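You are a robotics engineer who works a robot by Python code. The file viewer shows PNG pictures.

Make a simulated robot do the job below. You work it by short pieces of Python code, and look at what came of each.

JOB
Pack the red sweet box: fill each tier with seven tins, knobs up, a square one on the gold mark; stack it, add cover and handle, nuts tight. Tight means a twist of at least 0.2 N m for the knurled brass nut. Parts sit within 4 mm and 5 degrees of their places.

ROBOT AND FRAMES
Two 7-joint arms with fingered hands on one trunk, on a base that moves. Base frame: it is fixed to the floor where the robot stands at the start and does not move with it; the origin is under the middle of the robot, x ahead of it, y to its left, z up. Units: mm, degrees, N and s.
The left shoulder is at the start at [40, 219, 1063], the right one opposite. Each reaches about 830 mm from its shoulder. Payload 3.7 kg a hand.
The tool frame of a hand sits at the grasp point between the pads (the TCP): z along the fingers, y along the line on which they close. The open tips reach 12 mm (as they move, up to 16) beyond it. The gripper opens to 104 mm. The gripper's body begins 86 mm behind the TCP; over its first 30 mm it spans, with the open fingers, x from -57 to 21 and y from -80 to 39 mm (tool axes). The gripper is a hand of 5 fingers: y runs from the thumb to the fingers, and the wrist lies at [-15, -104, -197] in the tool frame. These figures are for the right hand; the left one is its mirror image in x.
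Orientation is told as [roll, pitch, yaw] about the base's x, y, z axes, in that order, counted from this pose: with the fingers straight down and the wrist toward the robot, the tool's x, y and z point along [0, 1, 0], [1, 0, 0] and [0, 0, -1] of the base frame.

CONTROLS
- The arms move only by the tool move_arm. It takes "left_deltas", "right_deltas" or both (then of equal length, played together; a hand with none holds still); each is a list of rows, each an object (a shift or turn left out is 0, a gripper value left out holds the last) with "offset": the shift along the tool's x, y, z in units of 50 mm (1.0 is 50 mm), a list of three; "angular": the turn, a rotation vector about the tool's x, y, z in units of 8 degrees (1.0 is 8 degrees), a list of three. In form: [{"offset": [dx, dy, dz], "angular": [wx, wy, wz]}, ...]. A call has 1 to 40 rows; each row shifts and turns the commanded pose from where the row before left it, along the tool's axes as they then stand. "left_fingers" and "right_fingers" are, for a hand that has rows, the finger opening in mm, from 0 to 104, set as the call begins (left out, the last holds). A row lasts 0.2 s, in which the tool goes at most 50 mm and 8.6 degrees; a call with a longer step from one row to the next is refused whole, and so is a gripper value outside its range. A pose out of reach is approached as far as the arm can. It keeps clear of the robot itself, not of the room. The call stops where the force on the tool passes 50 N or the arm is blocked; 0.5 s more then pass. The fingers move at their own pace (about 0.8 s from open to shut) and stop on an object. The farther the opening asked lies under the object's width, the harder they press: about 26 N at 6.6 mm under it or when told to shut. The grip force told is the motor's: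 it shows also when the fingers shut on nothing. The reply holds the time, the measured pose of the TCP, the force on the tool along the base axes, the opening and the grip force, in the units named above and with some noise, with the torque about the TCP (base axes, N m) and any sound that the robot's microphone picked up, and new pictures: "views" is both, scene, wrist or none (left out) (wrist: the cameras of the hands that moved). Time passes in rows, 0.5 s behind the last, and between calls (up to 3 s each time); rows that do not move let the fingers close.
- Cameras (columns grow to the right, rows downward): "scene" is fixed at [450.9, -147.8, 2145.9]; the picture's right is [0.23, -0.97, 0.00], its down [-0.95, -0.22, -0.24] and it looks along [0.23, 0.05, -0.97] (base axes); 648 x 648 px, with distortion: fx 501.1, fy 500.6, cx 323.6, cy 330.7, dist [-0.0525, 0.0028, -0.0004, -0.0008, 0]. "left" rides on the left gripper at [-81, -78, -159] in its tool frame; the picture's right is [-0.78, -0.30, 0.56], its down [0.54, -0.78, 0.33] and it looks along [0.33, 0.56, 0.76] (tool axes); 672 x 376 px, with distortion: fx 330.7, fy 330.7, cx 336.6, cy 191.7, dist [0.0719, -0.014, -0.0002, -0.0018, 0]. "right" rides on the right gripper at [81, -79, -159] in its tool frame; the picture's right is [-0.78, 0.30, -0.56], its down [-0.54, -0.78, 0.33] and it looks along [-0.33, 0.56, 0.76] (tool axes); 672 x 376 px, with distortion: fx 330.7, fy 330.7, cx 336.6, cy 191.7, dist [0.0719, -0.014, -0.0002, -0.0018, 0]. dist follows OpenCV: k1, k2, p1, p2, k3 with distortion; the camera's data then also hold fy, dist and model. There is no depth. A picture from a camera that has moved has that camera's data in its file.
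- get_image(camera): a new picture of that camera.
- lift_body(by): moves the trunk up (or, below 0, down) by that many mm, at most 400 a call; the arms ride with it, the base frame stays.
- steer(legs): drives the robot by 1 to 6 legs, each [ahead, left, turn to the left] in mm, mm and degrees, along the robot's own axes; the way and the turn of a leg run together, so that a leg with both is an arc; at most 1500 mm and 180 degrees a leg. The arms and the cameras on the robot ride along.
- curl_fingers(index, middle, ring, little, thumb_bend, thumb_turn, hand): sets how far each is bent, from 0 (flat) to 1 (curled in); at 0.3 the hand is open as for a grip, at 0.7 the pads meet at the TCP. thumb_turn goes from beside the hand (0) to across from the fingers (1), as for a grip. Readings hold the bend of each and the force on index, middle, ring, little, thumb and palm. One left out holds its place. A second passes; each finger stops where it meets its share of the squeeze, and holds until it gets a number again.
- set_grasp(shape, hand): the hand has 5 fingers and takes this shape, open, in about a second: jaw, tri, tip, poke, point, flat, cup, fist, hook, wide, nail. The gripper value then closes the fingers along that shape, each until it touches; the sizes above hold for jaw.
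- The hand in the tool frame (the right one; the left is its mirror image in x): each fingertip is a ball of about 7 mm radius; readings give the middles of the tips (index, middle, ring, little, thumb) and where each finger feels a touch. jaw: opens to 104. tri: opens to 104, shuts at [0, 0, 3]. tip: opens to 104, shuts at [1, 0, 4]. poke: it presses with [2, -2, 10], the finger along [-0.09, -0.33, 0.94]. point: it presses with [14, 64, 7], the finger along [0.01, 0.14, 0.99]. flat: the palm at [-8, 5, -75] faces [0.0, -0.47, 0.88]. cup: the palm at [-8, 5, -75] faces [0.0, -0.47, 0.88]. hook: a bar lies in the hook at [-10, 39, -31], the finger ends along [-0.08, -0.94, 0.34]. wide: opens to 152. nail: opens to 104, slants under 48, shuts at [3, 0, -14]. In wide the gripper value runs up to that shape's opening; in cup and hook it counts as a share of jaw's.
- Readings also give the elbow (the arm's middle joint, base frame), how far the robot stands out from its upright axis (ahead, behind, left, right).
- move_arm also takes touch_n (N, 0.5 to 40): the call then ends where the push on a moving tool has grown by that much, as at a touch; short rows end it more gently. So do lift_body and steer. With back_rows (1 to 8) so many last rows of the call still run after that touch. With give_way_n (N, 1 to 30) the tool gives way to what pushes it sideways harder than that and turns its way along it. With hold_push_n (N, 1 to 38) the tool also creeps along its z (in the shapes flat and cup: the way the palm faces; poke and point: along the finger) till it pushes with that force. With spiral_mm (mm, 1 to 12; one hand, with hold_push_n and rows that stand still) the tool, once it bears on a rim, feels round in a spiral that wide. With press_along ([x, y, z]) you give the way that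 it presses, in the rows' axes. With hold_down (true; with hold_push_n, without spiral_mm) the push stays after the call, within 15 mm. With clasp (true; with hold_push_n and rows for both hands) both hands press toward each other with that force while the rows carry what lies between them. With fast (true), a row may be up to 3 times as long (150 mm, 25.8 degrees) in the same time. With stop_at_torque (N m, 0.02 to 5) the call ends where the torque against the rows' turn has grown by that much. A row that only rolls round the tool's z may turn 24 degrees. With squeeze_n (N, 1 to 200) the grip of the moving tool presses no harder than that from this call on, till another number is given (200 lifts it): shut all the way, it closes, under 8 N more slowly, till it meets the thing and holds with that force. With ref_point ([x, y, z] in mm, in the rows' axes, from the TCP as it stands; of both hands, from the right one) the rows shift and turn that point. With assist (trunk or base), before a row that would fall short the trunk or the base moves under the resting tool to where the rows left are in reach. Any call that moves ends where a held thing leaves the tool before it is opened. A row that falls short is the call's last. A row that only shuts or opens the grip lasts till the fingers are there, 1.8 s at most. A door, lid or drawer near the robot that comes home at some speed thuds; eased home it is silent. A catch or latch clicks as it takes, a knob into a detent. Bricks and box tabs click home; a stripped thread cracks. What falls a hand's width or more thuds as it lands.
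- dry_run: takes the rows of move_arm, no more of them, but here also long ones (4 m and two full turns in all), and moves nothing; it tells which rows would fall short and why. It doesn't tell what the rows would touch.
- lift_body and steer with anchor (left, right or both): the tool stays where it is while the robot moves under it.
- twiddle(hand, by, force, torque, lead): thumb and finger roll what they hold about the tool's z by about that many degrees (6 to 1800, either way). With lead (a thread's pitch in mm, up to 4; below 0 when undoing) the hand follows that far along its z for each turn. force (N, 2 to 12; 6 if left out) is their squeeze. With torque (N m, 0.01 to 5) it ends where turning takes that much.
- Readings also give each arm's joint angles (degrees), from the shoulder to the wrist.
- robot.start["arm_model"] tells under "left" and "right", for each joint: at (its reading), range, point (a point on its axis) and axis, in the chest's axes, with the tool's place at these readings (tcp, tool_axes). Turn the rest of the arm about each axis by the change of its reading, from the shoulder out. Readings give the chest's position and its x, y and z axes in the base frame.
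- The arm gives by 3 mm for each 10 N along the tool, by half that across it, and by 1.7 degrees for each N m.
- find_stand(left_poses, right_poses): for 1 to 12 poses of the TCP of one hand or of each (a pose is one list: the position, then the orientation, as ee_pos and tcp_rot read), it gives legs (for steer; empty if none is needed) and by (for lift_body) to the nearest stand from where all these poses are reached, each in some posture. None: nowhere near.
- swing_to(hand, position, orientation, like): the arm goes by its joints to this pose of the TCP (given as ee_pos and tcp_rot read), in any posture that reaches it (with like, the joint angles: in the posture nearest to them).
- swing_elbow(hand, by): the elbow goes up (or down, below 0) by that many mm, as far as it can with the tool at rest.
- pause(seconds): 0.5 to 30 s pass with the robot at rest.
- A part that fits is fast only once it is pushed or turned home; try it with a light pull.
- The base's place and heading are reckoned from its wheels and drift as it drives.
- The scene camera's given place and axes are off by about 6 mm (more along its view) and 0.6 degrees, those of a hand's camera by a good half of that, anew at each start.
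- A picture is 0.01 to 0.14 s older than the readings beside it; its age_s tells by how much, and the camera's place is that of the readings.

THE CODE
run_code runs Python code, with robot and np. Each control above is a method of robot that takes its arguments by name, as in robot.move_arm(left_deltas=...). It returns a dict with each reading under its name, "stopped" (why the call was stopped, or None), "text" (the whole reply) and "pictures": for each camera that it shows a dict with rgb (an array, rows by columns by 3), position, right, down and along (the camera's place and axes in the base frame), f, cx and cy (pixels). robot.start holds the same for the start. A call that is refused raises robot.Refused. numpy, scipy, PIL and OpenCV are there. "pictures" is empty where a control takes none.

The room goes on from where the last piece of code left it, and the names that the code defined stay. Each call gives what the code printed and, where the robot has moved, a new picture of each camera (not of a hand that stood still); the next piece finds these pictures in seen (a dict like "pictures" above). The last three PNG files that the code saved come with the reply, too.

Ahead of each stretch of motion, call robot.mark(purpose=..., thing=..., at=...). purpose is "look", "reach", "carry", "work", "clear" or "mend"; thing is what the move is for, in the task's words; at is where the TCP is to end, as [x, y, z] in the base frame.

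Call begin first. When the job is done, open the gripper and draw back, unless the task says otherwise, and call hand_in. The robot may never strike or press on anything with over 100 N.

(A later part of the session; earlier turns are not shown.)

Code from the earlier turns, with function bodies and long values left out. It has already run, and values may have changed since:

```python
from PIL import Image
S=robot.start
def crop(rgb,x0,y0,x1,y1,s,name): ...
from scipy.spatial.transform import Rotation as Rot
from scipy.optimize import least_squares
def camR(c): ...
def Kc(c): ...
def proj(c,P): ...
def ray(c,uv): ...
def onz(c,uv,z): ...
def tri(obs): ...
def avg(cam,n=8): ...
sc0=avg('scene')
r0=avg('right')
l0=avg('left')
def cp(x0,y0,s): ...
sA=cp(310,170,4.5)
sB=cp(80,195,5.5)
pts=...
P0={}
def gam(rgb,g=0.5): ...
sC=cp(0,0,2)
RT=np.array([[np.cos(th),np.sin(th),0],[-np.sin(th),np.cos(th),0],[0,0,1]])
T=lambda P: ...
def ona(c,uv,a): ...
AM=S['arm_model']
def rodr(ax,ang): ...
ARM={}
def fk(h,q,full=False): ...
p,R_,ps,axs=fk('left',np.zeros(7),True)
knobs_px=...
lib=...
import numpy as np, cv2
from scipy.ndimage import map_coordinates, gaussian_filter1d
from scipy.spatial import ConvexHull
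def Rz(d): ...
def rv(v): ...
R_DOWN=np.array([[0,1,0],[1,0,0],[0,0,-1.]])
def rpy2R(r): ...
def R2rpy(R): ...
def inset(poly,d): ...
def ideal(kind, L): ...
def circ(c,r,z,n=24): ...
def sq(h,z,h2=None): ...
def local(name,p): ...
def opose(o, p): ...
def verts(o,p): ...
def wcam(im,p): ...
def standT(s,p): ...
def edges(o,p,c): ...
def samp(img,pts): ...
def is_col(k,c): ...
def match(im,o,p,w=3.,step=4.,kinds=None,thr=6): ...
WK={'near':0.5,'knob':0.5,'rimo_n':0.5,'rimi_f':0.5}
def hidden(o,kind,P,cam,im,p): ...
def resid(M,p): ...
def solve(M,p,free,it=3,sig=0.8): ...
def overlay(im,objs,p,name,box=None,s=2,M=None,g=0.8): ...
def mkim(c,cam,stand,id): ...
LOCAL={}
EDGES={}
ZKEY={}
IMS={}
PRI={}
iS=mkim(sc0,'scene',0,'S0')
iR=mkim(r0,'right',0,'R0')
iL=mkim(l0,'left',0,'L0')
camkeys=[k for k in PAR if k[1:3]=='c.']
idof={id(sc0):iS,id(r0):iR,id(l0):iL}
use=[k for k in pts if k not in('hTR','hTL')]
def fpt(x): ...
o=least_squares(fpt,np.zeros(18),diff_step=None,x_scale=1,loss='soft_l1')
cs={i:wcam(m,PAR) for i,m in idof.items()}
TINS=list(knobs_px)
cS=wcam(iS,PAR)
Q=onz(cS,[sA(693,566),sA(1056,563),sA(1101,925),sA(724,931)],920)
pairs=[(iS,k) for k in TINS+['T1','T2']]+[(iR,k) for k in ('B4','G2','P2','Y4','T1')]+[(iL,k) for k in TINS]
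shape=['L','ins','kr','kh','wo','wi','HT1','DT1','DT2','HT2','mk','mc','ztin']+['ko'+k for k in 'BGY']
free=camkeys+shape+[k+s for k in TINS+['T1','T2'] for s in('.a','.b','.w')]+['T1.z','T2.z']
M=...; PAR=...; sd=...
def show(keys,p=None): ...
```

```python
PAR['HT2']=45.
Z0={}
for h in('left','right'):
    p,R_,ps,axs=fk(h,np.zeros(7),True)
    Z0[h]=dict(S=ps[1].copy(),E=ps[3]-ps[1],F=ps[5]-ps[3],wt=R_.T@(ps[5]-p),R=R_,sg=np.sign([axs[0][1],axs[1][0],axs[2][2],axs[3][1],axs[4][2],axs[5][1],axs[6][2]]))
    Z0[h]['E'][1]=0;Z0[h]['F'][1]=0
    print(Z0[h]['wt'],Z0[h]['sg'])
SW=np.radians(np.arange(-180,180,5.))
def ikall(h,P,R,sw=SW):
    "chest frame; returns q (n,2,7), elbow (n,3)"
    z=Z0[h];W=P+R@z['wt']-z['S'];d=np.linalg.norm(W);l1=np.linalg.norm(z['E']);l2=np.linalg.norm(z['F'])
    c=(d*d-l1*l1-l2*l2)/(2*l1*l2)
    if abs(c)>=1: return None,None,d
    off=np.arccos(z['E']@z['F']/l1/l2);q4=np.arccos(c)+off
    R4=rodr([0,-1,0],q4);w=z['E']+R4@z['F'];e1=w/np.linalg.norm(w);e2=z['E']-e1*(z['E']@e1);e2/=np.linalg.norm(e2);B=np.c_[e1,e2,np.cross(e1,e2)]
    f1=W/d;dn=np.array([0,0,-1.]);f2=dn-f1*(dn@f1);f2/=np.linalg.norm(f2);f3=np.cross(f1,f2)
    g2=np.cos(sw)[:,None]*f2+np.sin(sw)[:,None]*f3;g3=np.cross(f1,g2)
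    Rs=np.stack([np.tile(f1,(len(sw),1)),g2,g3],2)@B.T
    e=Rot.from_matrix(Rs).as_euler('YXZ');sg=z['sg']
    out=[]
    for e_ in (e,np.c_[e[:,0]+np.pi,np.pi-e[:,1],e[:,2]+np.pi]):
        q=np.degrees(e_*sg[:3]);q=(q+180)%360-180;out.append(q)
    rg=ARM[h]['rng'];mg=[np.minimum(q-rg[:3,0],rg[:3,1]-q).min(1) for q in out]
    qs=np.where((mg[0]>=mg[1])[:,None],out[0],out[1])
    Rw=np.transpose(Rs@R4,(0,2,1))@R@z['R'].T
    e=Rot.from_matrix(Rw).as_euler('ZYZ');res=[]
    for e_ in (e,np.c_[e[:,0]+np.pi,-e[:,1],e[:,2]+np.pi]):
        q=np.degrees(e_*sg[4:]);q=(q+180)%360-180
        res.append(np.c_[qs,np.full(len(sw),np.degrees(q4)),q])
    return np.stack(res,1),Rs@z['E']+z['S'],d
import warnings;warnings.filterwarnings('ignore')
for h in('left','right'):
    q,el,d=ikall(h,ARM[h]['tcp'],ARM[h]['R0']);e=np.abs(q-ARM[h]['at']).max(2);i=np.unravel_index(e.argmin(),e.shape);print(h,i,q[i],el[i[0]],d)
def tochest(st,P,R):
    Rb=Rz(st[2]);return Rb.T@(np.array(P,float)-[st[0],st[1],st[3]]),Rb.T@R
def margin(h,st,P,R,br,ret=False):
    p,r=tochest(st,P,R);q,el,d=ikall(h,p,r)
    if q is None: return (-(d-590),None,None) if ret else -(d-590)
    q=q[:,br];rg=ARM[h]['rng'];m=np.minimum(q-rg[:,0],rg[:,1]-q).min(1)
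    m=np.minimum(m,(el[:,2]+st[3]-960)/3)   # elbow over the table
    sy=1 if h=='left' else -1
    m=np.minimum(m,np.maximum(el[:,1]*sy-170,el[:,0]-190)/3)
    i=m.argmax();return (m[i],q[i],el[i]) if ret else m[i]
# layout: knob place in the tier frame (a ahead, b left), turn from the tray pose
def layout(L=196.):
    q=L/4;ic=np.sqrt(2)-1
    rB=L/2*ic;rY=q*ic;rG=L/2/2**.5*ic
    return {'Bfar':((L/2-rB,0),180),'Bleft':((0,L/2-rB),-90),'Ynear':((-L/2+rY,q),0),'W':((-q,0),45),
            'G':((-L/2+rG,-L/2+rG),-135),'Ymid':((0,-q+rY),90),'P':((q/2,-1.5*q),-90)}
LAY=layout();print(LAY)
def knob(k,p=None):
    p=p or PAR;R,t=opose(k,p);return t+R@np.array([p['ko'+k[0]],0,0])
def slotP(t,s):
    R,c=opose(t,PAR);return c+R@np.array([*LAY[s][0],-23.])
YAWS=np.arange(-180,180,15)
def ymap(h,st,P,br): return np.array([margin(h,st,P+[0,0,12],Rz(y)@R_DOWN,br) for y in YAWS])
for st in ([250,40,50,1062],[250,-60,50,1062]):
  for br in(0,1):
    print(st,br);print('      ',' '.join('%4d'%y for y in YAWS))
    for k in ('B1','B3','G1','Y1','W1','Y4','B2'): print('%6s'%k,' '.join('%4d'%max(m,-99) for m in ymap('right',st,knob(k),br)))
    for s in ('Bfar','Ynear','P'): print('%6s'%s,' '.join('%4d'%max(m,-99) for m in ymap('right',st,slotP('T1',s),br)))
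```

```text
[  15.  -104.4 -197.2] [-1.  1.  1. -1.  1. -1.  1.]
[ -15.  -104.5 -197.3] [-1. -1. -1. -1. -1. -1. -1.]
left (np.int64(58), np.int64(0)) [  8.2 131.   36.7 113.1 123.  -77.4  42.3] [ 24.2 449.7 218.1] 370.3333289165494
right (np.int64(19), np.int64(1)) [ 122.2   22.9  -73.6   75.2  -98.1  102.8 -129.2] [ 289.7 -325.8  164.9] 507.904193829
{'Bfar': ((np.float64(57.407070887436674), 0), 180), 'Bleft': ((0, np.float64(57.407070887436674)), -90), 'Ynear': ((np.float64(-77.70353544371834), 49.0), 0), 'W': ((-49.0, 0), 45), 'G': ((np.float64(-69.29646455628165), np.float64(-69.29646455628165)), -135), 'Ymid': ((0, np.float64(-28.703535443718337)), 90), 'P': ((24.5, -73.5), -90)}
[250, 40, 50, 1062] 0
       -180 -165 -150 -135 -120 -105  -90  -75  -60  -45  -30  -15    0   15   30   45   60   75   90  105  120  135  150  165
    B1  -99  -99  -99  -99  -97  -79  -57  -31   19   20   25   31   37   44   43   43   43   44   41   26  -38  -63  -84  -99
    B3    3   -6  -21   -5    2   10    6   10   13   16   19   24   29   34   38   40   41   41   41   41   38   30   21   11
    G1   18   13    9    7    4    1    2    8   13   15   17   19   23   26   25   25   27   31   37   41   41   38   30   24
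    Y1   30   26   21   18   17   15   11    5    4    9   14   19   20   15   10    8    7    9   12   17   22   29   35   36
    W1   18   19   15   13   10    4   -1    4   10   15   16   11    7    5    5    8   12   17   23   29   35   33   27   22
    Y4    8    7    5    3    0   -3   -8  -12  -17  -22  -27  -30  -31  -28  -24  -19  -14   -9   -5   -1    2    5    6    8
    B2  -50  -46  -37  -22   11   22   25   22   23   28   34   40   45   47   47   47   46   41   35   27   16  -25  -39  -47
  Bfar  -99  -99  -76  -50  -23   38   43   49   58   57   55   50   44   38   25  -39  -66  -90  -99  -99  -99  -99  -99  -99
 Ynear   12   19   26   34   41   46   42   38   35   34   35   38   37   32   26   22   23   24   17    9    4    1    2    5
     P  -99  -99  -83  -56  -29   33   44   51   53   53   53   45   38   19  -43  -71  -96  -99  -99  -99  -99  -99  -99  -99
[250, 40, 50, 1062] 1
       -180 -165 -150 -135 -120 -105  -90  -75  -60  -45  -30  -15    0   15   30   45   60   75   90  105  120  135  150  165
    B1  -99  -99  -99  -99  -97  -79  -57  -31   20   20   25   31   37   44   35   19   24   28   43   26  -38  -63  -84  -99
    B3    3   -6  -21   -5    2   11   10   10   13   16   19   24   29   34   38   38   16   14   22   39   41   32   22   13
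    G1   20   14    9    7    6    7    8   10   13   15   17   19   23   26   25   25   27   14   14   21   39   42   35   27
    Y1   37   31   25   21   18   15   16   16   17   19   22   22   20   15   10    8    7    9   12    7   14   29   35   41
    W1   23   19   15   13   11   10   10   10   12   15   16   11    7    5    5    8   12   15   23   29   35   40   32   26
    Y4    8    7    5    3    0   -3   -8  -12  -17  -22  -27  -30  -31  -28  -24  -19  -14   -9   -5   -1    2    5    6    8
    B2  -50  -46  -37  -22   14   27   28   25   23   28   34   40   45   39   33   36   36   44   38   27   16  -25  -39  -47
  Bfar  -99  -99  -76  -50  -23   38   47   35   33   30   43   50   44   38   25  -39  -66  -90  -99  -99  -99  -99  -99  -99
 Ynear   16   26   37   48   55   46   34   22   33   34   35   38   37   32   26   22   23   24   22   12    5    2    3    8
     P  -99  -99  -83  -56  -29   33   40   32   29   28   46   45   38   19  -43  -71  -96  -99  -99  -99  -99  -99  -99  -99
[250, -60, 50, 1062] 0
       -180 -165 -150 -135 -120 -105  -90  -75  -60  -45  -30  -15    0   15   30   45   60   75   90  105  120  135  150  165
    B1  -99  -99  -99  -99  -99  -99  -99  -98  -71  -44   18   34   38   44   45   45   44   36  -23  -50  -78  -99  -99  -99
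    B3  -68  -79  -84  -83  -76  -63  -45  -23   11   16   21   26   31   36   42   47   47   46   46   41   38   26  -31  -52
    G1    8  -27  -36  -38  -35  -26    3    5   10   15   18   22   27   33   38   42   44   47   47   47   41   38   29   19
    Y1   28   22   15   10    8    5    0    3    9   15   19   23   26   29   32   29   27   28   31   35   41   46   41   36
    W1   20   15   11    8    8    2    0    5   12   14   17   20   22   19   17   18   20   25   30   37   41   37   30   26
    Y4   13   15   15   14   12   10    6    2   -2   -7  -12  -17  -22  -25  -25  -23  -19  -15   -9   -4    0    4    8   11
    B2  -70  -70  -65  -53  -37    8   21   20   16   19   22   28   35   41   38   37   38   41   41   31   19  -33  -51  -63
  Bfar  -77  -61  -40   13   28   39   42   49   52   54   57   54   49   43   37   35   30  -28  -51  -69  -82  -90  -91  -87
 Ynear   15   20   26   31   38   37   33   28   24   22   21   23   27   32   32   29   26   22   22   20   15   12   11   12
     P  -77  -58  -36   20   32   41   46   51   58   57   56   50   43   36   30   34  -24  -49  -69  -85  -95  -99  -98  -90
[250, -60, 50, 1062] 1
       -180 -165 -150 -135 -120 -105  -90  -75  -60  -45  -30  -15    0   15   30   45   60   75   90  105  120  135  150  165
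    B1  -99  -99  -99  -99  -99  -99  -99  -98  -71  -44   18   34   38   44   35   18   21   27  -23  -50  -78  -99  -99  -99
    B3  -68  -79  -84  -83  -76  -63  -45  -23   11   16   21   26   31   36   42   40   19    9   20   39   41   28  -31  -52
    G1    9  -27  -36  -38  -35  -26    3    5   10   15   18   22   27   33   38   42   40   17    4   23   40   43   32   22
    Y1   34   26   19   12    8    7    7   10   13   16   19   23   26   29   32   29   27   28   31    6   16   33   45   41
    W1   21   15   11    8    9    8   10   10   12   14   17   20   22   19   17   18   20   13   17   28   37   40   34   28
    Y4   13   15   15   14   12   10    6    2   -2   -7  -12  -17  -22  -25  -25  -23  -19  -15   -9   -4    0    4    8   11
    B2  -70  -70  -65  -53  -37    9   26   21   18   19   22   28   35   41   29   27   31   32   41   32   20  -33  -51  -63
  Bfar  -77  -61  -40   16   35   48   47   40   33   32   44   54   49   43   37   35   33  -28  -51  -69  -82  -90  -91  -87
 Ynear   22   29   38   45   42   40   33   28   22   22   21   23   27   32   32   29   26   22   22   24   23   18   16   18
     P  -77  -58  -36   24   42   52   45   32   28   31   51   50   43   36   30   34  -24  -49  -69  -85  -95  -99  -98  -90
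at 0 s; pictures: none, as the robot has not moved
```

```python
def toB(P): return (RT.T@np.array(P,float))
robot.mark(purpose='reach',thing='tin knob',at=[float(x) for x in toB(knob('W1')+[0,0,12])])
r=robot.set_grasp(shape='tip',hand='right');print(r['text']);last=r
r1=avg('right',4);sc1=avg('scene',6)
crop(gam(r1['rgb'],0.6),200,80,672,376,3,'a.png')
crop(gam(sc1['rgb'],0.6),210,350,390,520,6,'b.png')
```

```text
clock: 0.9
left_ee_pos: [342.3, 254.2, 1173.7]
left_tcp_rot: [-0.1, 0.0, 0.1]
left_force: [-0.7, 0.0, -0.5]
left_moment: [0.02, 0.0, 0.0]
left_opening: 103.6
left_grasp_force: 0.0
left_shape: jaw
left_bend: [0.3, 0.3, 0.3, 0.3, 0.3, 0.97]
left_finger forces: [0.0, 0.0, 0.0, 0.1, 0.0, 0.0]
left_fingertips: [[-6.6, 57.9, 3.9], [11.2, 59.5, 4.3], [28.3, 60.2, -0.3], [43.9, 57.2, -19.1], [0.5, -58.6, 1.7]]
left_joint angles: [7.0, 130.2, 38.3, 113.0, 122.2, -78.4, 43.0]
left_elbow: [27.0, 454.4, 1275.4]
right_ee_pos: [515.5, -99.9, 1196.5]
right_tcp_rot: [-0.1, 0.1, 0.1]
right_force: [-0.3, -0.2, 0.1]
right_moment: [-0.01, 0.0, 0.0]
right_opening: 103.0
right_grasp_force: 0.1
right_shape: tip
right_bend: [0.31, 0.9, 0.92, 0.92, 0.3, 0.97]
right_finger forces: [0.0, 0.0, 0.0, 0.0, 0.0, 0.0]
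right_fingertips: [[1.1, 57.9, 2.4], [-9.1, -3.3, -43.2], [-25.1, -7.9, -49.5], [-37.1, -9.3, -55.8], [-0.4, -59.2, 3.0]]
right_joint angles: [121.0, 22.5, -71.7, 75.1, -99.7, 104.0, -129.5]
right_elbow: [293.8, -323.5, 1221.5]
trunk travel left (down, up): [-300.0, 171.0]
robot x, y, heading: [-0.3, 0.4, -0.0]
stands out: [583.0, 399.0, 534.0, 398.0]
chest position: [-0.3, 1.4, 1062.2]
chest axes: [[1.0, 0.0, -0.0008], [0.0, 1.0, -0.0008], [0.0008, 0.0008, 1.0]]
at 1 s; pictures: scene, a.png, b.png
```

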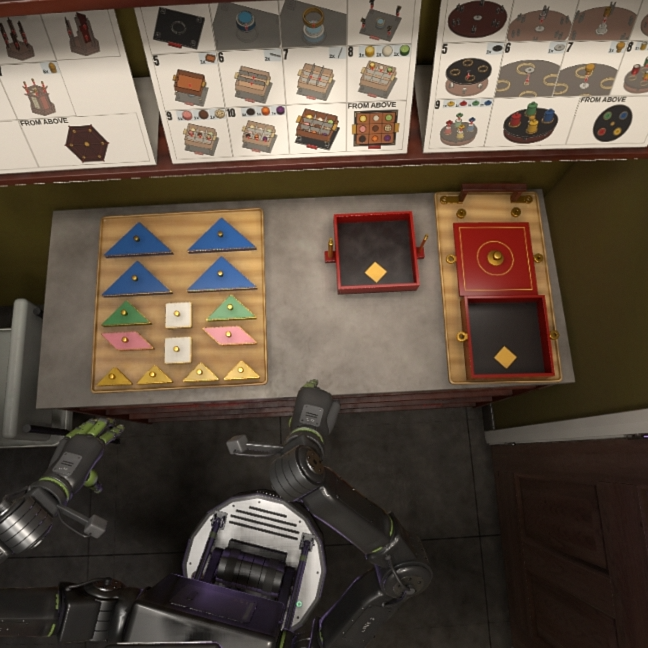

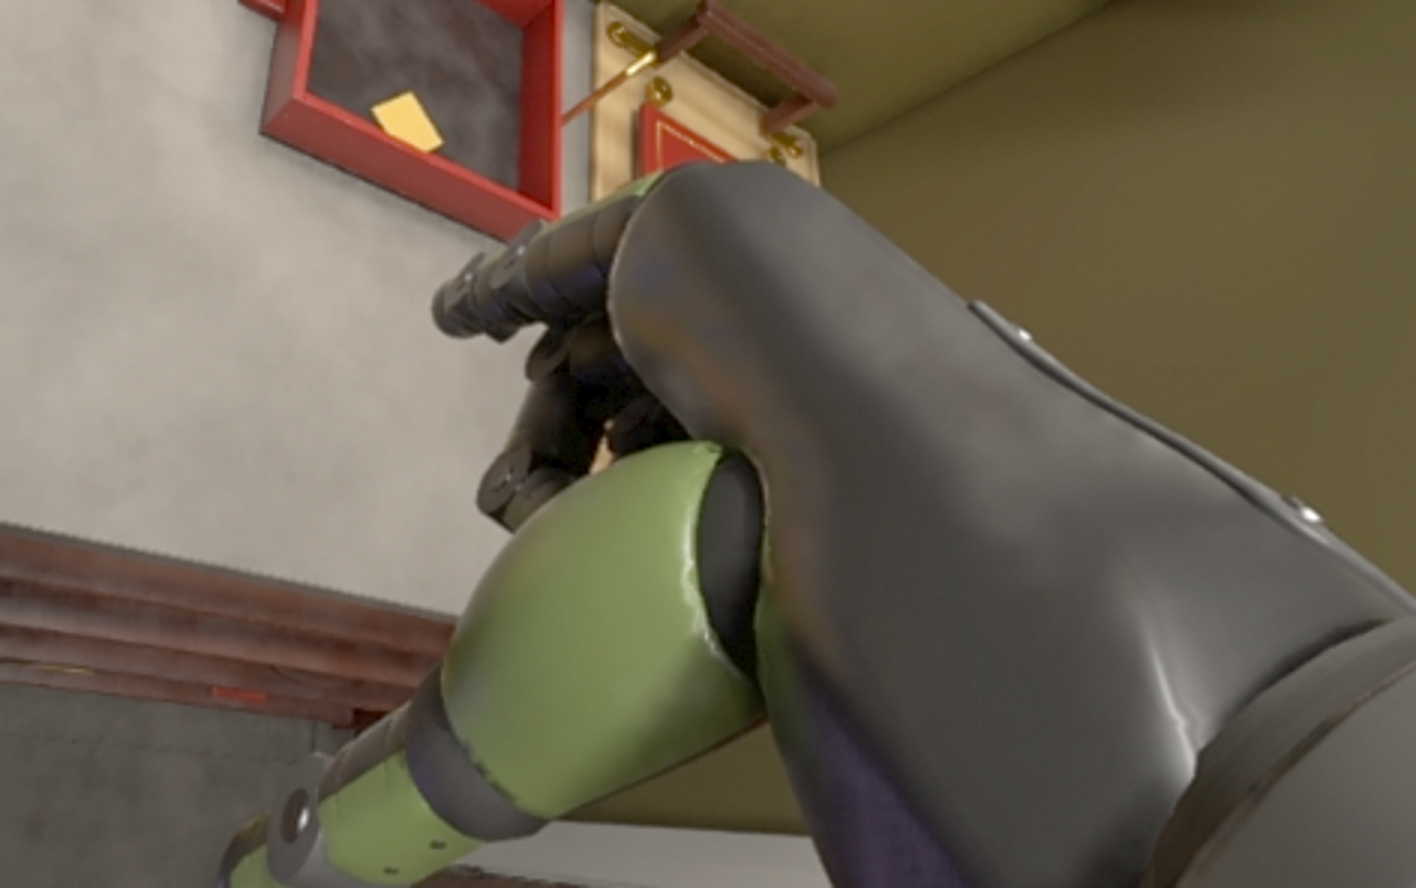

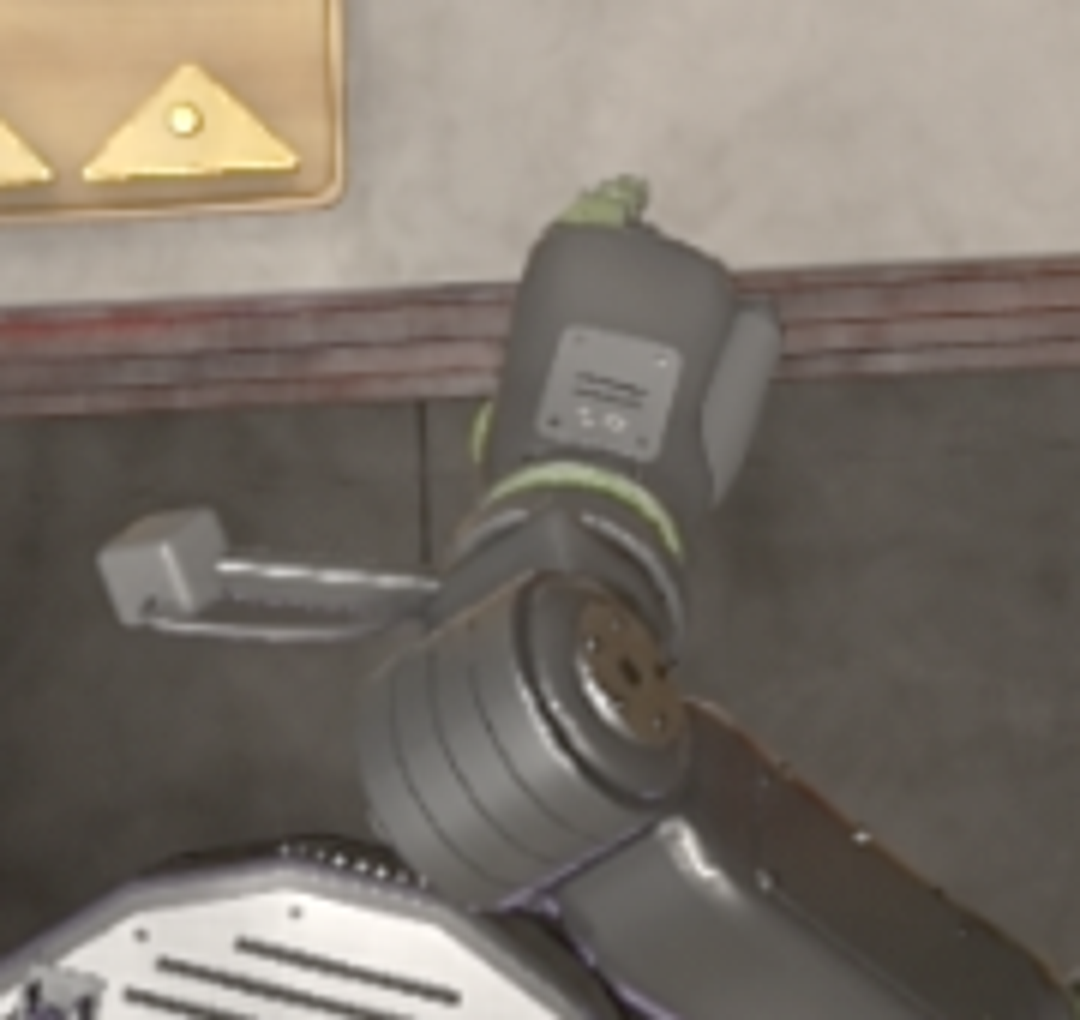

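```python
def cap(p,q,r1,r2,n=5): return [(*(np.array(p)+(np.array(q)-p)*t),r1+(r2-r1)*t) for t in np.linspace(0,1,n)]
def handsph(o=24,h='right'):
    e=(o-12)/2;s=[]
    s+=cap((1,13+e,3),(3,27+.8*e,-14),7,8.5)+cap((3,27+.8*e,-14),(5,40+.5*e,-38),8.5,9.5)+cap((5,40+.5*e,-38),(10,24,-82),9.5,13)
    s+=cap((0,-13-e,3),(0,-30-.8*e,-20),7,9.5)+cap((0,-30-.8*e,-20),(0,-42-.4*e,-52),9.5,14)+cap((0,-42-.4*e,-52),(2,-40,-88),14,21)
    for x,dz in((-10,0),(-27,-5),(-44,-16)):
        s+=cap((x,2,-21+dz),(x,28,-34+dz),9,10)+cap((x,28,-34+dz),(x,24,-82+dz/2),10,14)+cap((x,2,-21+dz),(x,-6,-46+dz/2),9,8,3)
    for x in(4,-17,-38): s+=cap((x,15,-90),(x,-50,-128),20,22)
    s+=cap((-15,-55,-135),(-15,-104,-197),36,48,4)+[(88,-92,-176,27)]+cap((88,-92,-176),(0,-90,-178),12,12)
    s=np.array(s,float)
    if h=='left': s[:,0]*=-1
    return s
def boxd(P,c,hs):
    d=np.abs(P-c)-hs;return np.linalg.norm(np.maximum(d,0),axis=1)+np.minimum(d.max(1),0)
def tier_clear(Pw,r,t,posts):
    R,c=opose(t,PAR);P=(Pw-c)@R;m=[]
    for cc,hs in(((102,0,-22),(3.7,105.6,22)),((-102,0,-22),(3.7,105.6,22)),((0,102,-22),(105.6,3.7,22)),((0,-102,-22),(105.6,3.7,22))):
        m.append((boxd(P,cc,np.array(hs))-r).min())
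    if posts:
        for s in(1,-1):
            d=np.hypot(np.hypot(P[:,0],P[:,1]-s*120),np.maximum(P[:,2]-73,0))-5-r;m.append(d.min()-4)
    return min(m)
def room_clear(Pw,r): return min((Pw[:,1]+955-r).min(),(1112-Pw[:,0]-r).min(),(boxd(Pw,(1010,-300,1400),np.array((120,1500,80)))-r).min())
def hR(psi,lean=0,tilt=0): return Rz(psi)@R_DOWN@rv([0,lean,0])@rv([tilt,0,0])
print(hR(0,20)@np.array([0,0,-100]))
HS=handsph(24)
def clear(P,R,t):
    W=HS[:,:3]@R.T+P;return min(tier_clear(W,HS[:,3],t,t=='T1'),room_clear(W,HS[:,3])-20)
GZ=13.
print('      ',' '.join('%4d'%y for y in YAWS))
for t in('T1','T2'):
  for lean in(0,-20):
    print(t,lean)
    for s in LAY: print('%6s'%s,' '.join('%4d'%clear(slotP(t,s)+[0,0,GZ],hR(y,lean),t) for y in YAWS))
```

```text
[  0.  -34.2  94. ]
       -180 -165 -150 -135 -120 -105  -90  -75  -60  -45  -30  -15    0   15   30   45   60   75   90  105  120  135  150  165
T1 0
  Bfar  -22  -15  -21  -25  -19   -6   14   21   14    8    4    1    1    3    6   12   14   12   12   13   15   -2  -16  -23
 Bleft    0    2    3    7    5   -1   -6   -4    2    9   15   23   29   21   14    8    4    1    1    3    6   -2   -9   -5
 Ynear  -10  -11   -8   -6    0    6    6    4   -2   -6   -9   -9   -9   -9   -9   -6   -2    4    9    1   -3   -8  -10  -10
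     W    9   10   14   20   19   18   18   18   20   17   12    9    8    9   12   16   23   31   38   29   22   15   11    9
     G   -7   -6   -3   -2   -5   -7   -7   -6   -3    0   -3   -5   -6   -5   -4    0   -3   -5   -6   -5   -4   -2   -5   -7
  Ymid   34   41   35   32   29   27   26   28   32   22   18   21   26   26   25   23   20   17   20   22   28   36   40   34
     P    9    5    0   -5   -8   -8   -8   -8  -18  -14   -9   -7   -1    1    1   -8  -16  -14   -9   -9   -6   -3    1    8
T1 -20
  Bfar  -22  -32  -48  -63  -67  -59  -40  -11    8    3    0    0    0    3    8   15   22   25   24   25   21   13    7   -5
 Bleft   15   18    8   -6   -9   -1    1   -6  -15  -17   -6   -3   -3   -2   -3   -1   -1   -1    0    3    8    6   10   15
 Ynear  -10  -10   -9   -4    2    8    7    6    1   -4   -9  -10   -9   -9  -10   -8   -5    0    4   -2   -6   -9  -10  -10
     W    7   11   16   23   31   31   31   32   29   21   14   10    7    6    8   12   16   23   29   21   14   10    7    6
     G   -7   -6   -2   -6   -6   -8   -7   -6   -2    2   -2   -5   -6   -6   -5   -3   -2   -5   -6   -6   -5   -6   -6   -8
  Ymid   24   24    8   -6  -10   -2   16   29   36   30   20   38   44   46   49   41   34   29   24   14   11   10   14   20
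     P  -13  -11  -16  -31  -35  -27   -9   -9   -6    0    5    8   12   12    5   -1   -5  -13  -21  -26  -13   -9  -12  -11
T2 0
  Bfar    2    3    5   10   16   24   28   20   13    7    3    1    1    3    7   13   13   12   12   13   15    9    4    2
 Bleft   12   13   15    9    4    2    2    3    5   10   16   24   28   20   13    7    3    1    1    3    7   13   13   12
 Ynear  -10  -10   -8   -5    0    6    6    3   -2   -7   -9   -9   -9   -9   -9   -6   -1    5    8    1   -4   -8  -10  -10
     W    9   11   15   20   19   18   18   19   20   16   11    8    8    9   12   17   24   32   37   28   21   15   11    9
     G   -7   -5   -3   -2   -5   -7   -7   -5   -3    0   -4   -5   -6   -5   -3   -5  -19  -25  -25  -18  -24  -27  -22   -9
  Ymid   50   48   40   33   29   27   27   29   32   32   31   28   28   29   33   33   19   12   13   20   14   10   16   29
     P    4    5   -1   -5   -8   -8   -8   -8   -6   -2    4    7    7    7    0  -12  -25  -32  -32  -24  -30  -34  -29  -15
T2 -20
  Bfar    1    0    2    5   10   17   21   13    7    2    0    0    1    4    9   16   23   24   25   25   14    0   -4    2
 Bleft   25   25   20   12    6    2    1    0    2    5   10   17   21   13    7    2    0    0    1    4    9   16   23   24
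 Ynear  -10  -10   -8   -3    3    9    7    7    0   -5   -9  -10   -9   -9  -10   -8   -5    0    3   -3   -7   -9  -11  -10
     W    8   11   17   24   32   31   31   32   28   20   14    9    7    7    8   12   17   24   28   20   14    2   -1    6
     G  -43  -14   -2   -6   -6   -8   -7   -6   -2    1   -3   -5   -6   -5   -5   -3   -3   -8  -25  -35  -51  -66  -70  -62
  Ymid   -4   24   30   26   23   23   25   30   37   44   47   48   48   49   48   40   33   28   13    3  -12  -27  -31  -23
     P  -50  -21   -5   -7   -9   -9   -9   -9   -5    0    7   13   16   11    4   -2   -5  -14  -32  -42  -58  -73  -76  -68
at 1 s; pictures: none, as the robot has not moved
```

```python
import itertools,time
SW10=np.radians(np.arange(-150,31,10.))
def marg2(h,st,P,R,br=0,sw=None):
    p,r=tochest(st,P,R);sw=SW10*(1 if h=='right' else -1) if sw is None else sw
    q,el,d=ikall(h,p,r,sw)
    if q is None: return -(d-590),None,None
    q=q[:,br];rg=ARM[h]['rng'];m=np.minimum(q-rg[:,0],rg[:,1]-q).min(1)
    m=np.minimum(m,(el[:,2]+st[3]-960)/3);sy=1 if h=='left' else -1
    m=np.minimum(m,np.maximum(el[:,1]*sy-170,el[:,0]-190)/3)
    m=np.minimum(m,(606-d));i=m.argmax();return m[i],q[i],el[i]
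LE=(0,-20)
CL={(t,s,l):np.array([clear(slotP(t,s)+[0,0,GZ],hR(y,l),t) for y in YAWS]) for t in('T1','T2') for s in LAY for l in LE}
need={s:5 for s in LAY};need['G']=-0.5
def best_pairs(st):
    mp={(k,l):np.array([marg2('right',st,knob(k)+[0,0,GZ],hR(y,l))[0] for y in YAWS]) for k in TINS for l in LE}
    out={}
    for t in('T1','T2'):
        for s in LAY:
            for l in LE:
                for j,y in enumerate(YAWS):
                    if CL[t,s,l][j]<need[s]: continue
                    m1=min(marg2('right',st,slotP(t,s)+[0,0,GZ+dz],hR(y,l))[0] for dz in(0,125 if t=='T1' else 55))
                    rots={'W':(45,-45,135,-135),'P':(90,-90)}.get(s,(LAY[s][1],))
                    for k in TINS:
                        if k[0]!=s[0]: continue
                        for ro in rots:
                            yp=(y-ro+180)%360-180;m=min(m1,mp[k,l][(yp+180)//15])
                            if m>out.get((t,s,k),(-999,))[0]: out[t,s,k]=(round(m),int(yp),int(y),l)
    return out
def assign(out):
    res={}
    for kind in 'BYWGP':
        sl=[(t,s) for t in('T1','T2') for s in LAY if s[0]==kind];ks=[k for k in TINS if k[0]==kind]
        b=max(itertools.permutations(ks),key=lambda pm:sorted(out.get((*a,k),(-999,))[0] for a,k in zip(sl,pm)))
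        for a,k in zip(sl,b): res[a]=(k,out.get((*a,k),(-999,)))
    return res
t0=time.time();RES={}
for hd in(30,45,60):
    for sb in(-150,-220,-290):
        st=[250,sb+219*np.cos(np.radians(hd))-39*np.sin(np.radians(hd)),hd,1062]
        res=assign(best_pairs(st));RES[hd,sb]=res
        print(hd,sb,round(st[1]),[v[1][0] for v in res.values()],round(time.time()-t0))
print(list(res))
```

```text
30 -150 20 [28, 18, 29, 25, 14, 23, 13, 26, 35, 27, 32, 21, 37, -25] 1
30 -220 -50 [27, 36, 32, -3, 19, 22, 10, 29, 39, 24, 28, 11, 19, 23] 3
30 -290 -120 [23, 29, 25, -64, 23, 22, 11, 24, 40, 19, 28, 5, 35, 24] 5
45 -150 -23 [29, 27, 22, 16, 14, 24, 4, 17, 22, 17, 18, 5, 29, 4] 6
45 -220 -93 [27, 29, 24, 12, 18, 21, -1, 21, 26, 17, 18, -2, 11, 13] 8
45 -290 -163 [26, 29, 20, -34, 25, 22, 0, 17, 29, 12, 19, -5, 31, 12] 10
60 -150 -74 [22, 14, 14, 12, 11, 17, -2, 12, 13, 14, 6, 4, 17, 9] 12
60 -220 -144 [20, 17, 16, 7, 12, 16, -5, 10, 14, 8, 7, -4, 12, 11] 14
60 -290 -214 [18, 20, 2, 1, 16, 19, -9, 10, 16, 1, 7, -6, 19, 13] 15
[('T1', 'Bfar'), ('T1', 'Bleft'), ('T2', 'Bfar'), ('T2', 'Bleft'), ('T1', 'Ynear'), ('T1', 'Ymid'), ('T2', 'Ynear'), ('T2', 'Ymid'), ('T1', 'W'), ('T2', 'W'), ('T1', 'G'), ('T2', 'G'), ('T1', 'P'), ('T2', 'P')]
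at 1 s; pictures: none, as the robot has not moved
```

```python
cS=wcam(iS,PAR);cL=wcam(iL,PAR);cR=wcam(iR,PAR)
print('table',onz(cS,[sC(107,422),sC(1085,379),sC(1150,764),sC(73,816)],872))
print('floor',onz(cS,[sC(300,845),sC(600,830),sC(960,812),sC(975,887),sC(965,815)],0))
print('left cam floor',onz(cL,[sC(885,680),sC(1100,480),sC(1300,305)],0),'right cam floor',onz(cR,[sC(20,573),sC(300,603),sC(600,640)],0))
print('base',onz(cS,[sC(365,1130),sC(652,1140),sC(520,983)],210))
crop(gam(sc0['rgb'],0.5),30,380,330,520,5,'a.png')
crop(gam(l0['rgb'],0.5),330,60,672,376,4,'b.png')
LE=(0,-15,-30)
CL={(t,s,l):np.array([clear(slotP(t,s)+[0,0,GZ],hR(y,l),t) for y in YAWS]) for t in('T1','T2') for s in LAY for l in LE}
for z in(1062,1140):
 for hd in(25,32,40):
    for sb in(-170,-200,-230):
        st=[240,sb+219*np.cos(np.radians(hd))-39*np.sin(np.radians(hd)),hd,z]
        res=assign(best_pairs(st));RES[hd,sb,z]=res
        print(z,hd,sb,round(st[1]),[v[1][0] for v in res.values()])
```

```text
table [[1082.1  473.3  872. ]
 [1088.5 -914.3  872. ]
 [ 537.4 -917.7  872. ]
 [ 529.1  469.7  872. ]]
floor [[ 542.5  471.9    0. ]
 [ 549.1 -166.3    0. ]
 [ 552.5 -935.9    0. ]
 [ 394.2 -950.6    0. ]
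 [ 545.6 -946.     0. ]]
left cam floor [[ 546.7  438.9    0. ]
 [ 558.3  -73.     0. ]
 [ 563.2 -464.4    0. ]] right cam floor [[ 549.7   71.8    0. ]
 [ 551.8 -277.3    0. ]
 [ 553.3 -855.9    0. ]]
base [[  10.5  267.1  210. ]
 [ -25.4 -251.2  210. ]
 [ 258.2  -18.4  210. ]]
1062 25 -170 12 [26, 35, 24, 20, 23, 22, 14, 26, 39, 32, 33, 26, 20, 19]
1062 25 -200 -18 [23, 33, 34, 7, 27, 23, 14, 31, 40, 29, 33, 21, 21, 31]
1062 25 -230 -48 [22, 35, 34, -26, 28, 24, 13, 30, 43, 27, 33, 19, 22, 31]
1062 32 -170 -5 [28, 39, 33, 13, 25, 23, 11, 29, 35, 27, 32, 17, 15, 28]
1062 32 -200 -35 [29, 38, 34, 10, 27, 23, 12, 28, 36, 27, 29, 13, 16, 24]
1062 32 -230 -65 [27, 35, 30, 5, 27, 23, 11, 29, 38, 24, 28, 9, 18, 21]
1062 40 -170 -27 [31, 26, 26, 21, 25, 21, 9, 25, 30, 22, 24, 9, 11, 19]
1062 40 -200 -57 [29, 35, 22, 18, 26, 23, 6, 27, 30, 22, 23, 5, 12, 18]
1062 40 -230 -87 [27, 35, 20, 15, 28, 23, 6, 25, 31, 20, 24, 2, 14, 15]
1140 25 -170 12 [30, 41, 26, 18, 31, 26, 19, 29, 45, 36, 38, 29, 20, 22]
1140 25 -200 -18 [27, 35, 35, 5, 32, 28, 18, 37, 45, 34, 39, 23, 21, 30]
1140 25 -230 -48 [26, 35, 39, -28, 31, 26, 17, 36, 45, 33, 38, 19, 22, 32]
1140 32 -170 -5 [34, 44, 35, 14, 31, 25, 14, 32, 36, 31, 34, 22, 15, 30]
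1140 32 -200 -35 [35, 43, 37, 13, 32, 26, 14, 32, 38, 34, 34, 18, 16, 28]
1140 32 -230 -65 [32, 41, 35, 5, 33, 28, 13, 35, 38, 29, 32, 13, 18, 25]
1140 40 -170 -27 [37, 36, 28, 26, 29, 31, 10, 29, 32, 27, 27, 14, 11, 22]
1140 40 -200 -57 [34, 39, 20, 23, 30, 24, 9, 25, 34, 28, 27, 11, 12, 23]
1140 40 -230 -87 [32, 39, 18, 20, 31, 28, 10, 26, 33, 26, 26, 10, 13, 20]
at 1 s; pictures: a.png, b.png
```

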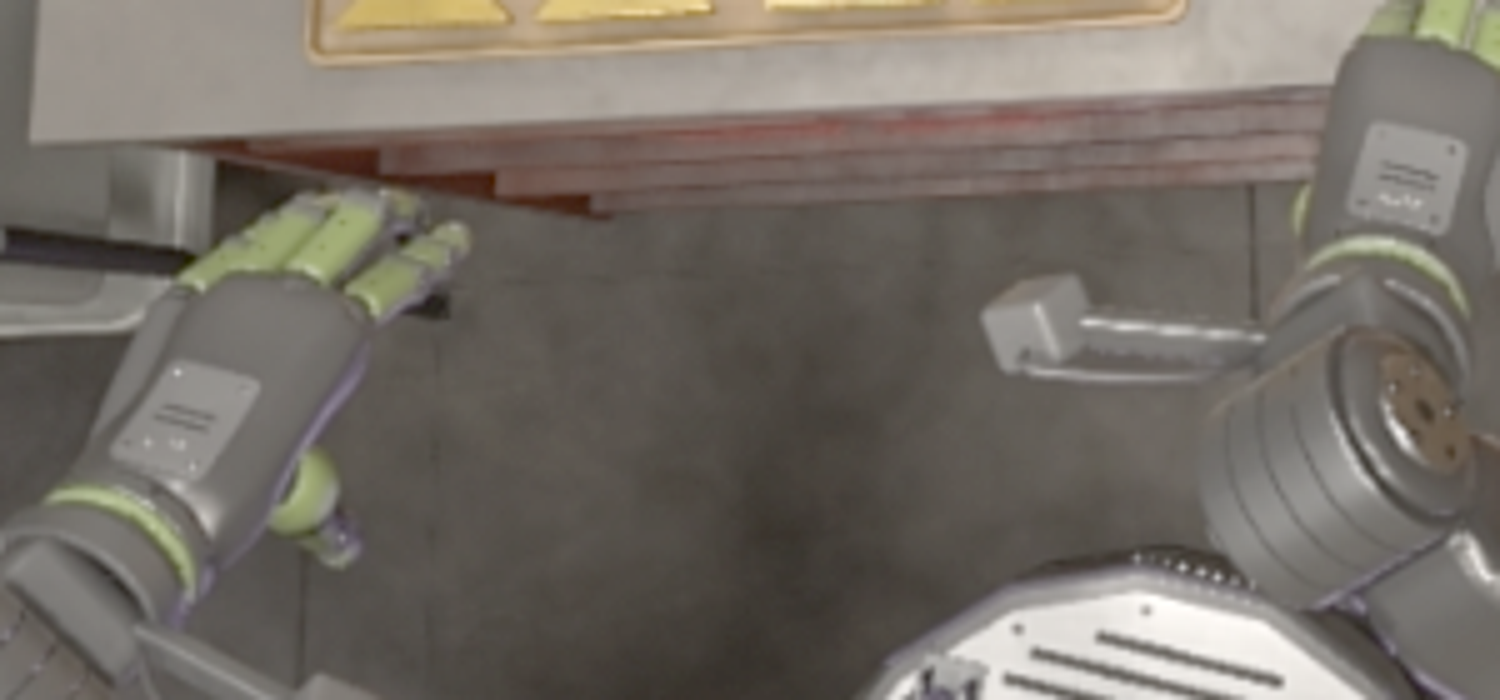

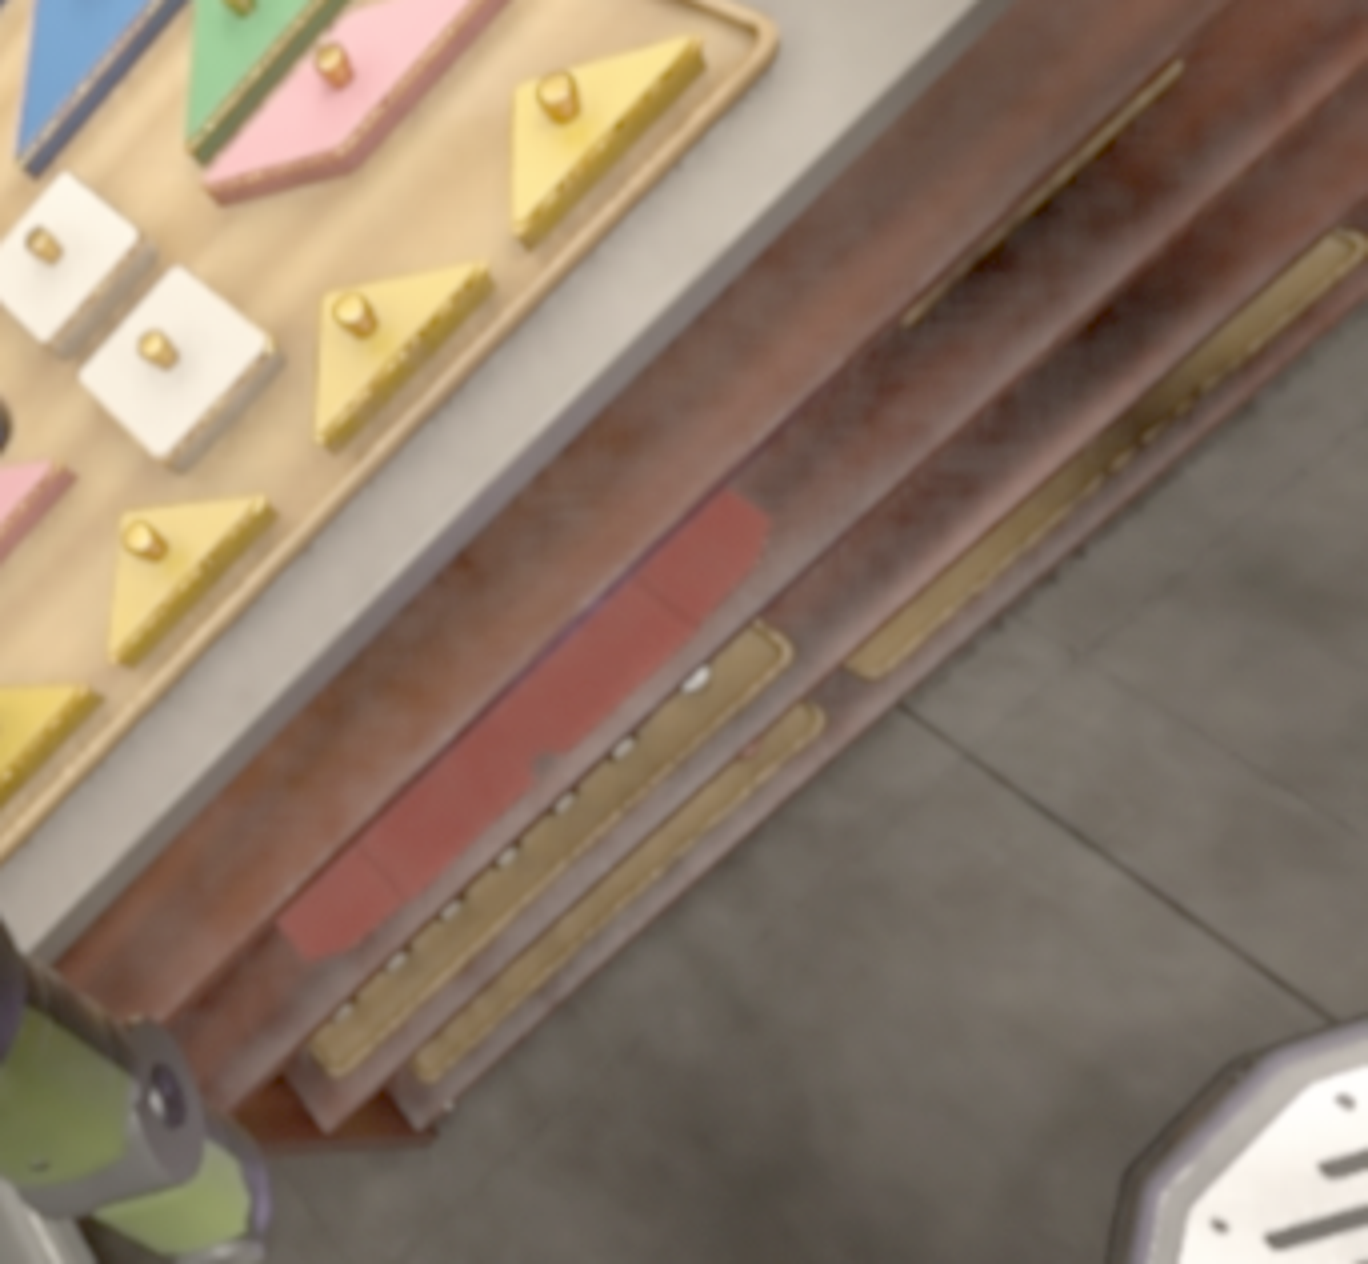

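```python
SWD=np.radians(np.arange(-150,61,5.))
def qmarg(h,st,P,R,br):
    p,r=tochest(st,P,R);q,el,d=ikall(h,p,r,SWD*(1 if h=='right' else -1))
    if q is None: return None,np.full(len(SWD),-(d-590)),None
    q=q[:,br];rg=ARM[h]['rng'];m=np.minimum(q-rg[:,0],rg[:,1]-q).min(1)
    m=np.minimum(m,(el[:,2]+st[3]-960)/3);sy=1 if h=='left' else -1
    m=np.minimum(m,np.maximum(el[:,1]*sy-170,el[:,0]-190)/3)
    return q,np.minimum(m,606-d),el
def dp(h,st,poses,br,q0=None):
    prev=None;back=[];Q=[]
    for P,R in poses:
        q,m,el=qmarg(h,st,P,R,br)
        if q is None: return m[0],None
        if prev is None:
            v=m if q0 is None else np.where(np.abs(q-q0).max(1)<20,m,-500)
        else:
            ok=np.abs(q[:,None]-prev[None]).max(2)<30;c=np.where(ok,v[None],-500)-1e-4*np.abs(q[:,None]-prev[None]).sum(2);back.append(c.argmax(1));v=np.minimum(m,c.max(1))
        prev=q;Q.append(np.c_[q,el+[0,0,st[3]]])
    i=v.argmax();out=[Q[-1][i]]
    for k in range(len(back)-1,-1,-1): i=back[k][i];out.append(Q[k][i])
    return v.max(),np.array(out[::-1])
def simplepath(P0_,y0,P1,y1,l,zc,n=16):
    ps=[(P0_,hR(y0,l))]
    for t in np.linspace(0,1,n):
        P=P0_+(P1-P0_)*t;P=np.array([P[0],P[1],P0_[2]+45+(zc-P0_[2]-45)*min(1,t*1.7)]);ps.append((P,hR(y0+(y1-y0)*t,l)))
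    return ps+[(P1,hR(y1,l))]
def best_dp(st,br,top=4):
    mp={(k,l):np.array([qmarg('right',st,knob(k)+[0,0,GZ],hR(y,l),br)[1].max() for y in YAWS]) for k in TINS for l in LE}
    out={}
    for t in('T1','T2'):
        for s in LAY:
            c={}
            for l in LE:
                for j,y in enumerate(YAWS):
                    if CL[t,s,l][j]<need[s]: continue
                    m1=min(qmarg('right',st,slotP(t,s)+[0,0,GZ+dz],hR(y,l),br)[1].max() for dz in(0,125 if t=='T1' else 55))
                    rots={'W':(45,-45,-135),'P':(90,-90),'Bfar':(-180,),'Ymid':(90,-270)}.get(s,(LAY[s][1],))
                    for k in TINS:
                        if k[0]!=s[0]: continue
                        for ro in rots:
                            yp=y-ro
                            if abs(yp)>170: continue
                            c.setdefault(k,[]).append((min(m1,mp[k,l][(yp+180)//15])+l*0.1,yp,y,l))
            for k,cs in c.items():
                for m,yp,y,l in sorted(cs)[::-1][:top]:
                    if m<0: continue
                    v,Q=dp('right',st,simplepath(knob(k)+[0,0,GZ],yp,slotP(t,s)+[0,0,GZ],y,l,1035 if t=='T1' else 965),br)
                    v=round(v+l*0.1)
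                    if v>out.get((t,s,k),(-999,))[0]: out[t,s,k]=(v,int(yp),int(y),l)
    return out
t0=time.time();OUT={}
for br in(0,1):
    st=[245,0,30,1100];OUT[br]=best_dp(st,br,6);res=assign(OUT[br]);print(br,time.time()-t0)
    for a,v in res.items(): print('  ',a,v)
```

```text
0 11.946638584136963
   ('T1', 'Bfar') ('B4', (23, 120, -60, 0))
   ('T1', 'Bleft') ('B3', (31, 90, 0, 0))
   ('T2', 'Bfar') ('B2', (25, 75, -105, 0))
   ('T2', 'Bleft') ('B1', (12, 45, -45, -15))
   ('T1', 'Ynear') ('Y1', (17, 90, 90, 0))
   ('T1', 'Ymid') ('Y2', (16, 165, -105, 0))
   ('T2', 'Ynear') ('Y4', (-18, -90, -90, -30))
   ('T2', 'Ymid') ('Y3', (1, 165, -105, 0))
   ('T1', 'W') ('W2', (30, 135, 0, 0))
   ('T2', 'W') ('W1', (4, 90, -45, 0))
   ('T1', 'G') ('G1', (24, 90, -45, 0))
   ('T2', 'G') ('G2', (3, 90, -45, -15))
   ('T1', 'P') ('P1', (23, 105, 15, -15))
   ('T2', 'P') ('P2', (-3, -120, -30, -30))
1 23.94653058052063
   ('T1', 'Bfar') ('B4', (-22, 135, -45, 0))
   ('T1', 'Bleft') ('B2', (11, 60, -30, 0))
   ('T2', 'Bfar') ('B3', (-4, 105, -75, -15))
   ('T2', 'Bleft') ('B1', (9, 30, -60, 0))
   ('T1', 'Ynear') ('Y1', (-18, -90, -90, 0))
   ('T1', 'Ymid') ('Y2', (-16, -165, -75, 0))
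   ('T2', 'Ynear') ('Y4', (-19, -90, -90, 0))
   ('T2', 'Ymid') ('Y3', (9, -165, -75, -30))
   ('T1', 'W') ('W1', (32, 120, 75, -15))
   ('T2', 'W') ('W2', (5, 120, -15, 0))
   ('T1', 'G') ('G1', (-9, 90, -45, 0))
   ('T2', 'G') ('G2', (3, 90, -45, -15))
   ('T1', 'P') ('P2', (14, 105, 15, -15))
   ('T2', 'P') ('P1', (-24, 75, -15, -30))
at 1 s; pictures: none, as the robot has not moved
```

```python
def shoulder(st,h='right'): return np.array([st[0],st[1],st[3]])+Rz(st[2])@Z0[h]['S']
def simplepath(P0_,y0,P1,y1,l,zc,n=24):
    Sh=shoulder(st);wt=Z0['right']['wt'];W0=P0_+hR(y0,l)@wt-Sh;W1=P1+hR(y1,l)@wt-Sh
    r0_,r1_=np.hypot(*W0[:2]),np.hypot(*W1[:2]);a0,a1=np.arctan2(W0[1],W0[0]),np.arctan2(W1[1],W1[0])
    ps=[(P0_,hR(y0,l))]
    for t in np.linspace(0,1,n):
        R=hR(y0+(y1-y0)*t,l);r=r0_+(r1_-r0_)*t;r+=(450-r)*0.5*np.sin(np.pi*t);a=a0+(a1-a0)*t
        P=Sh+[r*np.cos(a),r*np.sin(a),0]-R@wt;P[2]=P0_[2]+45+(1035-P0_[2]-45)*min(1,t*2.2);ps.append((P,R))
    return ps+[(P1,hR(y1,l))]
need['Ynear']=2.5
t0=time.time()
for st in([245,0,30,1100],[245,0,30,1200],[245,-20,22,1200]):
  for br in(0,1):
    OUT[tuple(st),br]=best_dp(st,br,4);res=assign(OUT[tuple(st),br]);print(st,br,time.time()-t0)
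    print('   '+'\n   '.join(str([(a[1],)+(v[0],)+v[1] for a,v in res.items() if a[0]==t]) for t in('T1','T2')))
```

```text
[245, 0, 30, 1100] 0 11.522455215454102
   [('Bfar', 'B4', 23, 120, -60, 0), ('Bleft', 'B2', 28, 90, 0, -15), ('Ynear', 'Y2', 15, 75, 75, 0), ('Ymid', 'Y1', 10, 165, -105, 0), ('W', 'W1', 32, 120, -15, 0), ('G', 'G2', 31, 90, -45, 0), ('P', 'P2', 14, 105, 15, -15)]
   [('Bfar', 'B3', 31, 120, -60, -15), ('Bleft', 'B1', 13, 60, -30, -15), ('Ynear', 'Y4', -11, -120, -120, -15), ('Ymid', 'Y3', 22, 165, -105, 0), ('W', 'W2', 12, 90, -45, 0), ('G', 'G1', 19, 90, -45, -15), ('P', 'P1', 19, 60, -30, -30)]
[245, 0, 30, 1100] 1 23.892618417739868
   [('Bfar', 'B4', -22, 135, -45, 0), ('Bleft', 'B2', 11, 60, -30, 0), ('Ynear', 'Y1', -12, -75, -75, 0), ('Ymid', 'Y2', -8, -150, -60, 0), ('W', 'W1', 32, 135, 90, -30), ('G', 'G1', -7, 90, -45, 0), ('P', 'P2', 14, 105, 15, -15)]
   [('Bfar', 'B3', 0, 120, -60, -15), ('Bleft', 'B1', 9, 30, -60, 0), ('Ynear', 'Y4', 7, -120, -120, -15), ('Ymid', 'Y3', 2, -165, -75, -30), ('W', 'W2', 7, -15, -60, 0), ('G', 'G2', 7, 90, -45, -15), ('P', 'P1', -11, 90, 0, -30)]
[245, 0, 30, 1200] 0 35.49751663208008
   [('Bfar', 'B4', 31, 120, -60, 0), ('Bleft', 'B2', 45, 90, 0, -15), ('Ynear', 'Y3', -5, -60, -60, -30), ('Ymid', 'Y1', 18, 165, -105, 0), ('W', 'W1', 40, 90, -45, 0), ('G', 'G2', 37, 90, -45, 0), ('P', 'P2', 15, 105, 15, -15)]
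   [('Bfar', 'B3', 35, 90, -90, 0), ('Bleft', 'B1', 20, 75, -15, -30), ('Ynear', 'Y4', -18, -120, -120, -15), ('Ymid', 'Y2', 30, 165, -105, 0), ('W', 'W2', 22, 105, -30, 0), ('G', 'G1', 26, 90, -45, -30), ('P', 'P1', 19, 60, -30, -30)]
[245, 0, 30, 1200] 1 46.97575569152832
   [('Bfar', 'B4', -13, 135, -45, 0), ('Bleft', 'B2', 7, 60, -30, 0), ('Ynear', 'Y2', -3, -75, -75, 0), ('Ymid', 'Y3', 1, -150, -60, 0), ('W', 'W1', 42, 120, 75, -15), ('G', 'G1', 1, 90, -45, -15), ('P', 'P2', 15, 105, 15, -15)]
   [('Bfar', 'B3', 0, 120, -60, -15), ('Bleft', 'B1', 17, 90, 0, -30), ('Ynear', 'Y1', 4, -75, -75, 0), ('Ymid', 'Y4', 10, -165, -75, -15), ('W', 'W2', 18, 120, -15, 0), ('G', 'G2', 4, 90, -45, -30), ('P', 'P1', -1, 90, 0, -30)]
[245, -20, 22, 1200] 0 57.5291907787323
   [('Bfar', 'B1', -999), ('Bleft', 'B2', 34, 75, -15, -15), ('Ynear', 'Y3', 14, 90, 90, 0), ('Ymid', 'Y1', 14, 165, -105, 0), ('W', 'W1', 46, 120, -15, 0), ('G', 'G2', 39, 90, -45, 0), ('P', 'P2', 21, 105, 15, -15)]
   [('Bfar', 'B4', 41, 90, -90, 0), ('Bleft', 'B3', 24, 60, -30, -15), ('Ynear', 'Y2', 3, -75, -75, -15), ('Ymid', 'Y4', 31, 165, -105, 0), ('W', 'W2', 23, 75, -60, 0), ('G', 'G1', 27, 90, -45, -15), ('P', 'P1', 30, 75, -15, -30)]
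[245, -20, 22, 1200] 1 68.41093015670776
   [('Bfar', 'B1', -999), ('Bleft', 'B3', 26, 45, -45, 0), ('Ynear', 'Y1', 3, 90, 90, 0), ('Ymid', 'Y3', 13, -120, -30, 0), ('W', 'W1', 40, 120, 75, -15), ('G', 'G2', -9, 90, -45, -15), ('P', 'P2', 21, 105, 15, -15)]
   [('Bfar', 'B4', -2, 105, -75, 0), ('Bleft', 'B2', 19, 90, 0, -30), ('Ynear', 'Y2', -1, -105, -105, 0), ('Ymid', 'Y4', 1, -165, -75, -30), ('W', 'W2', 25, 135, 0, 0), ('G', 'G1', 4, 90, -45, -15), ('P', 'P1', 1, 90, 0, -30)]
at 1 s; pictures: none, as the robot has not moved
```

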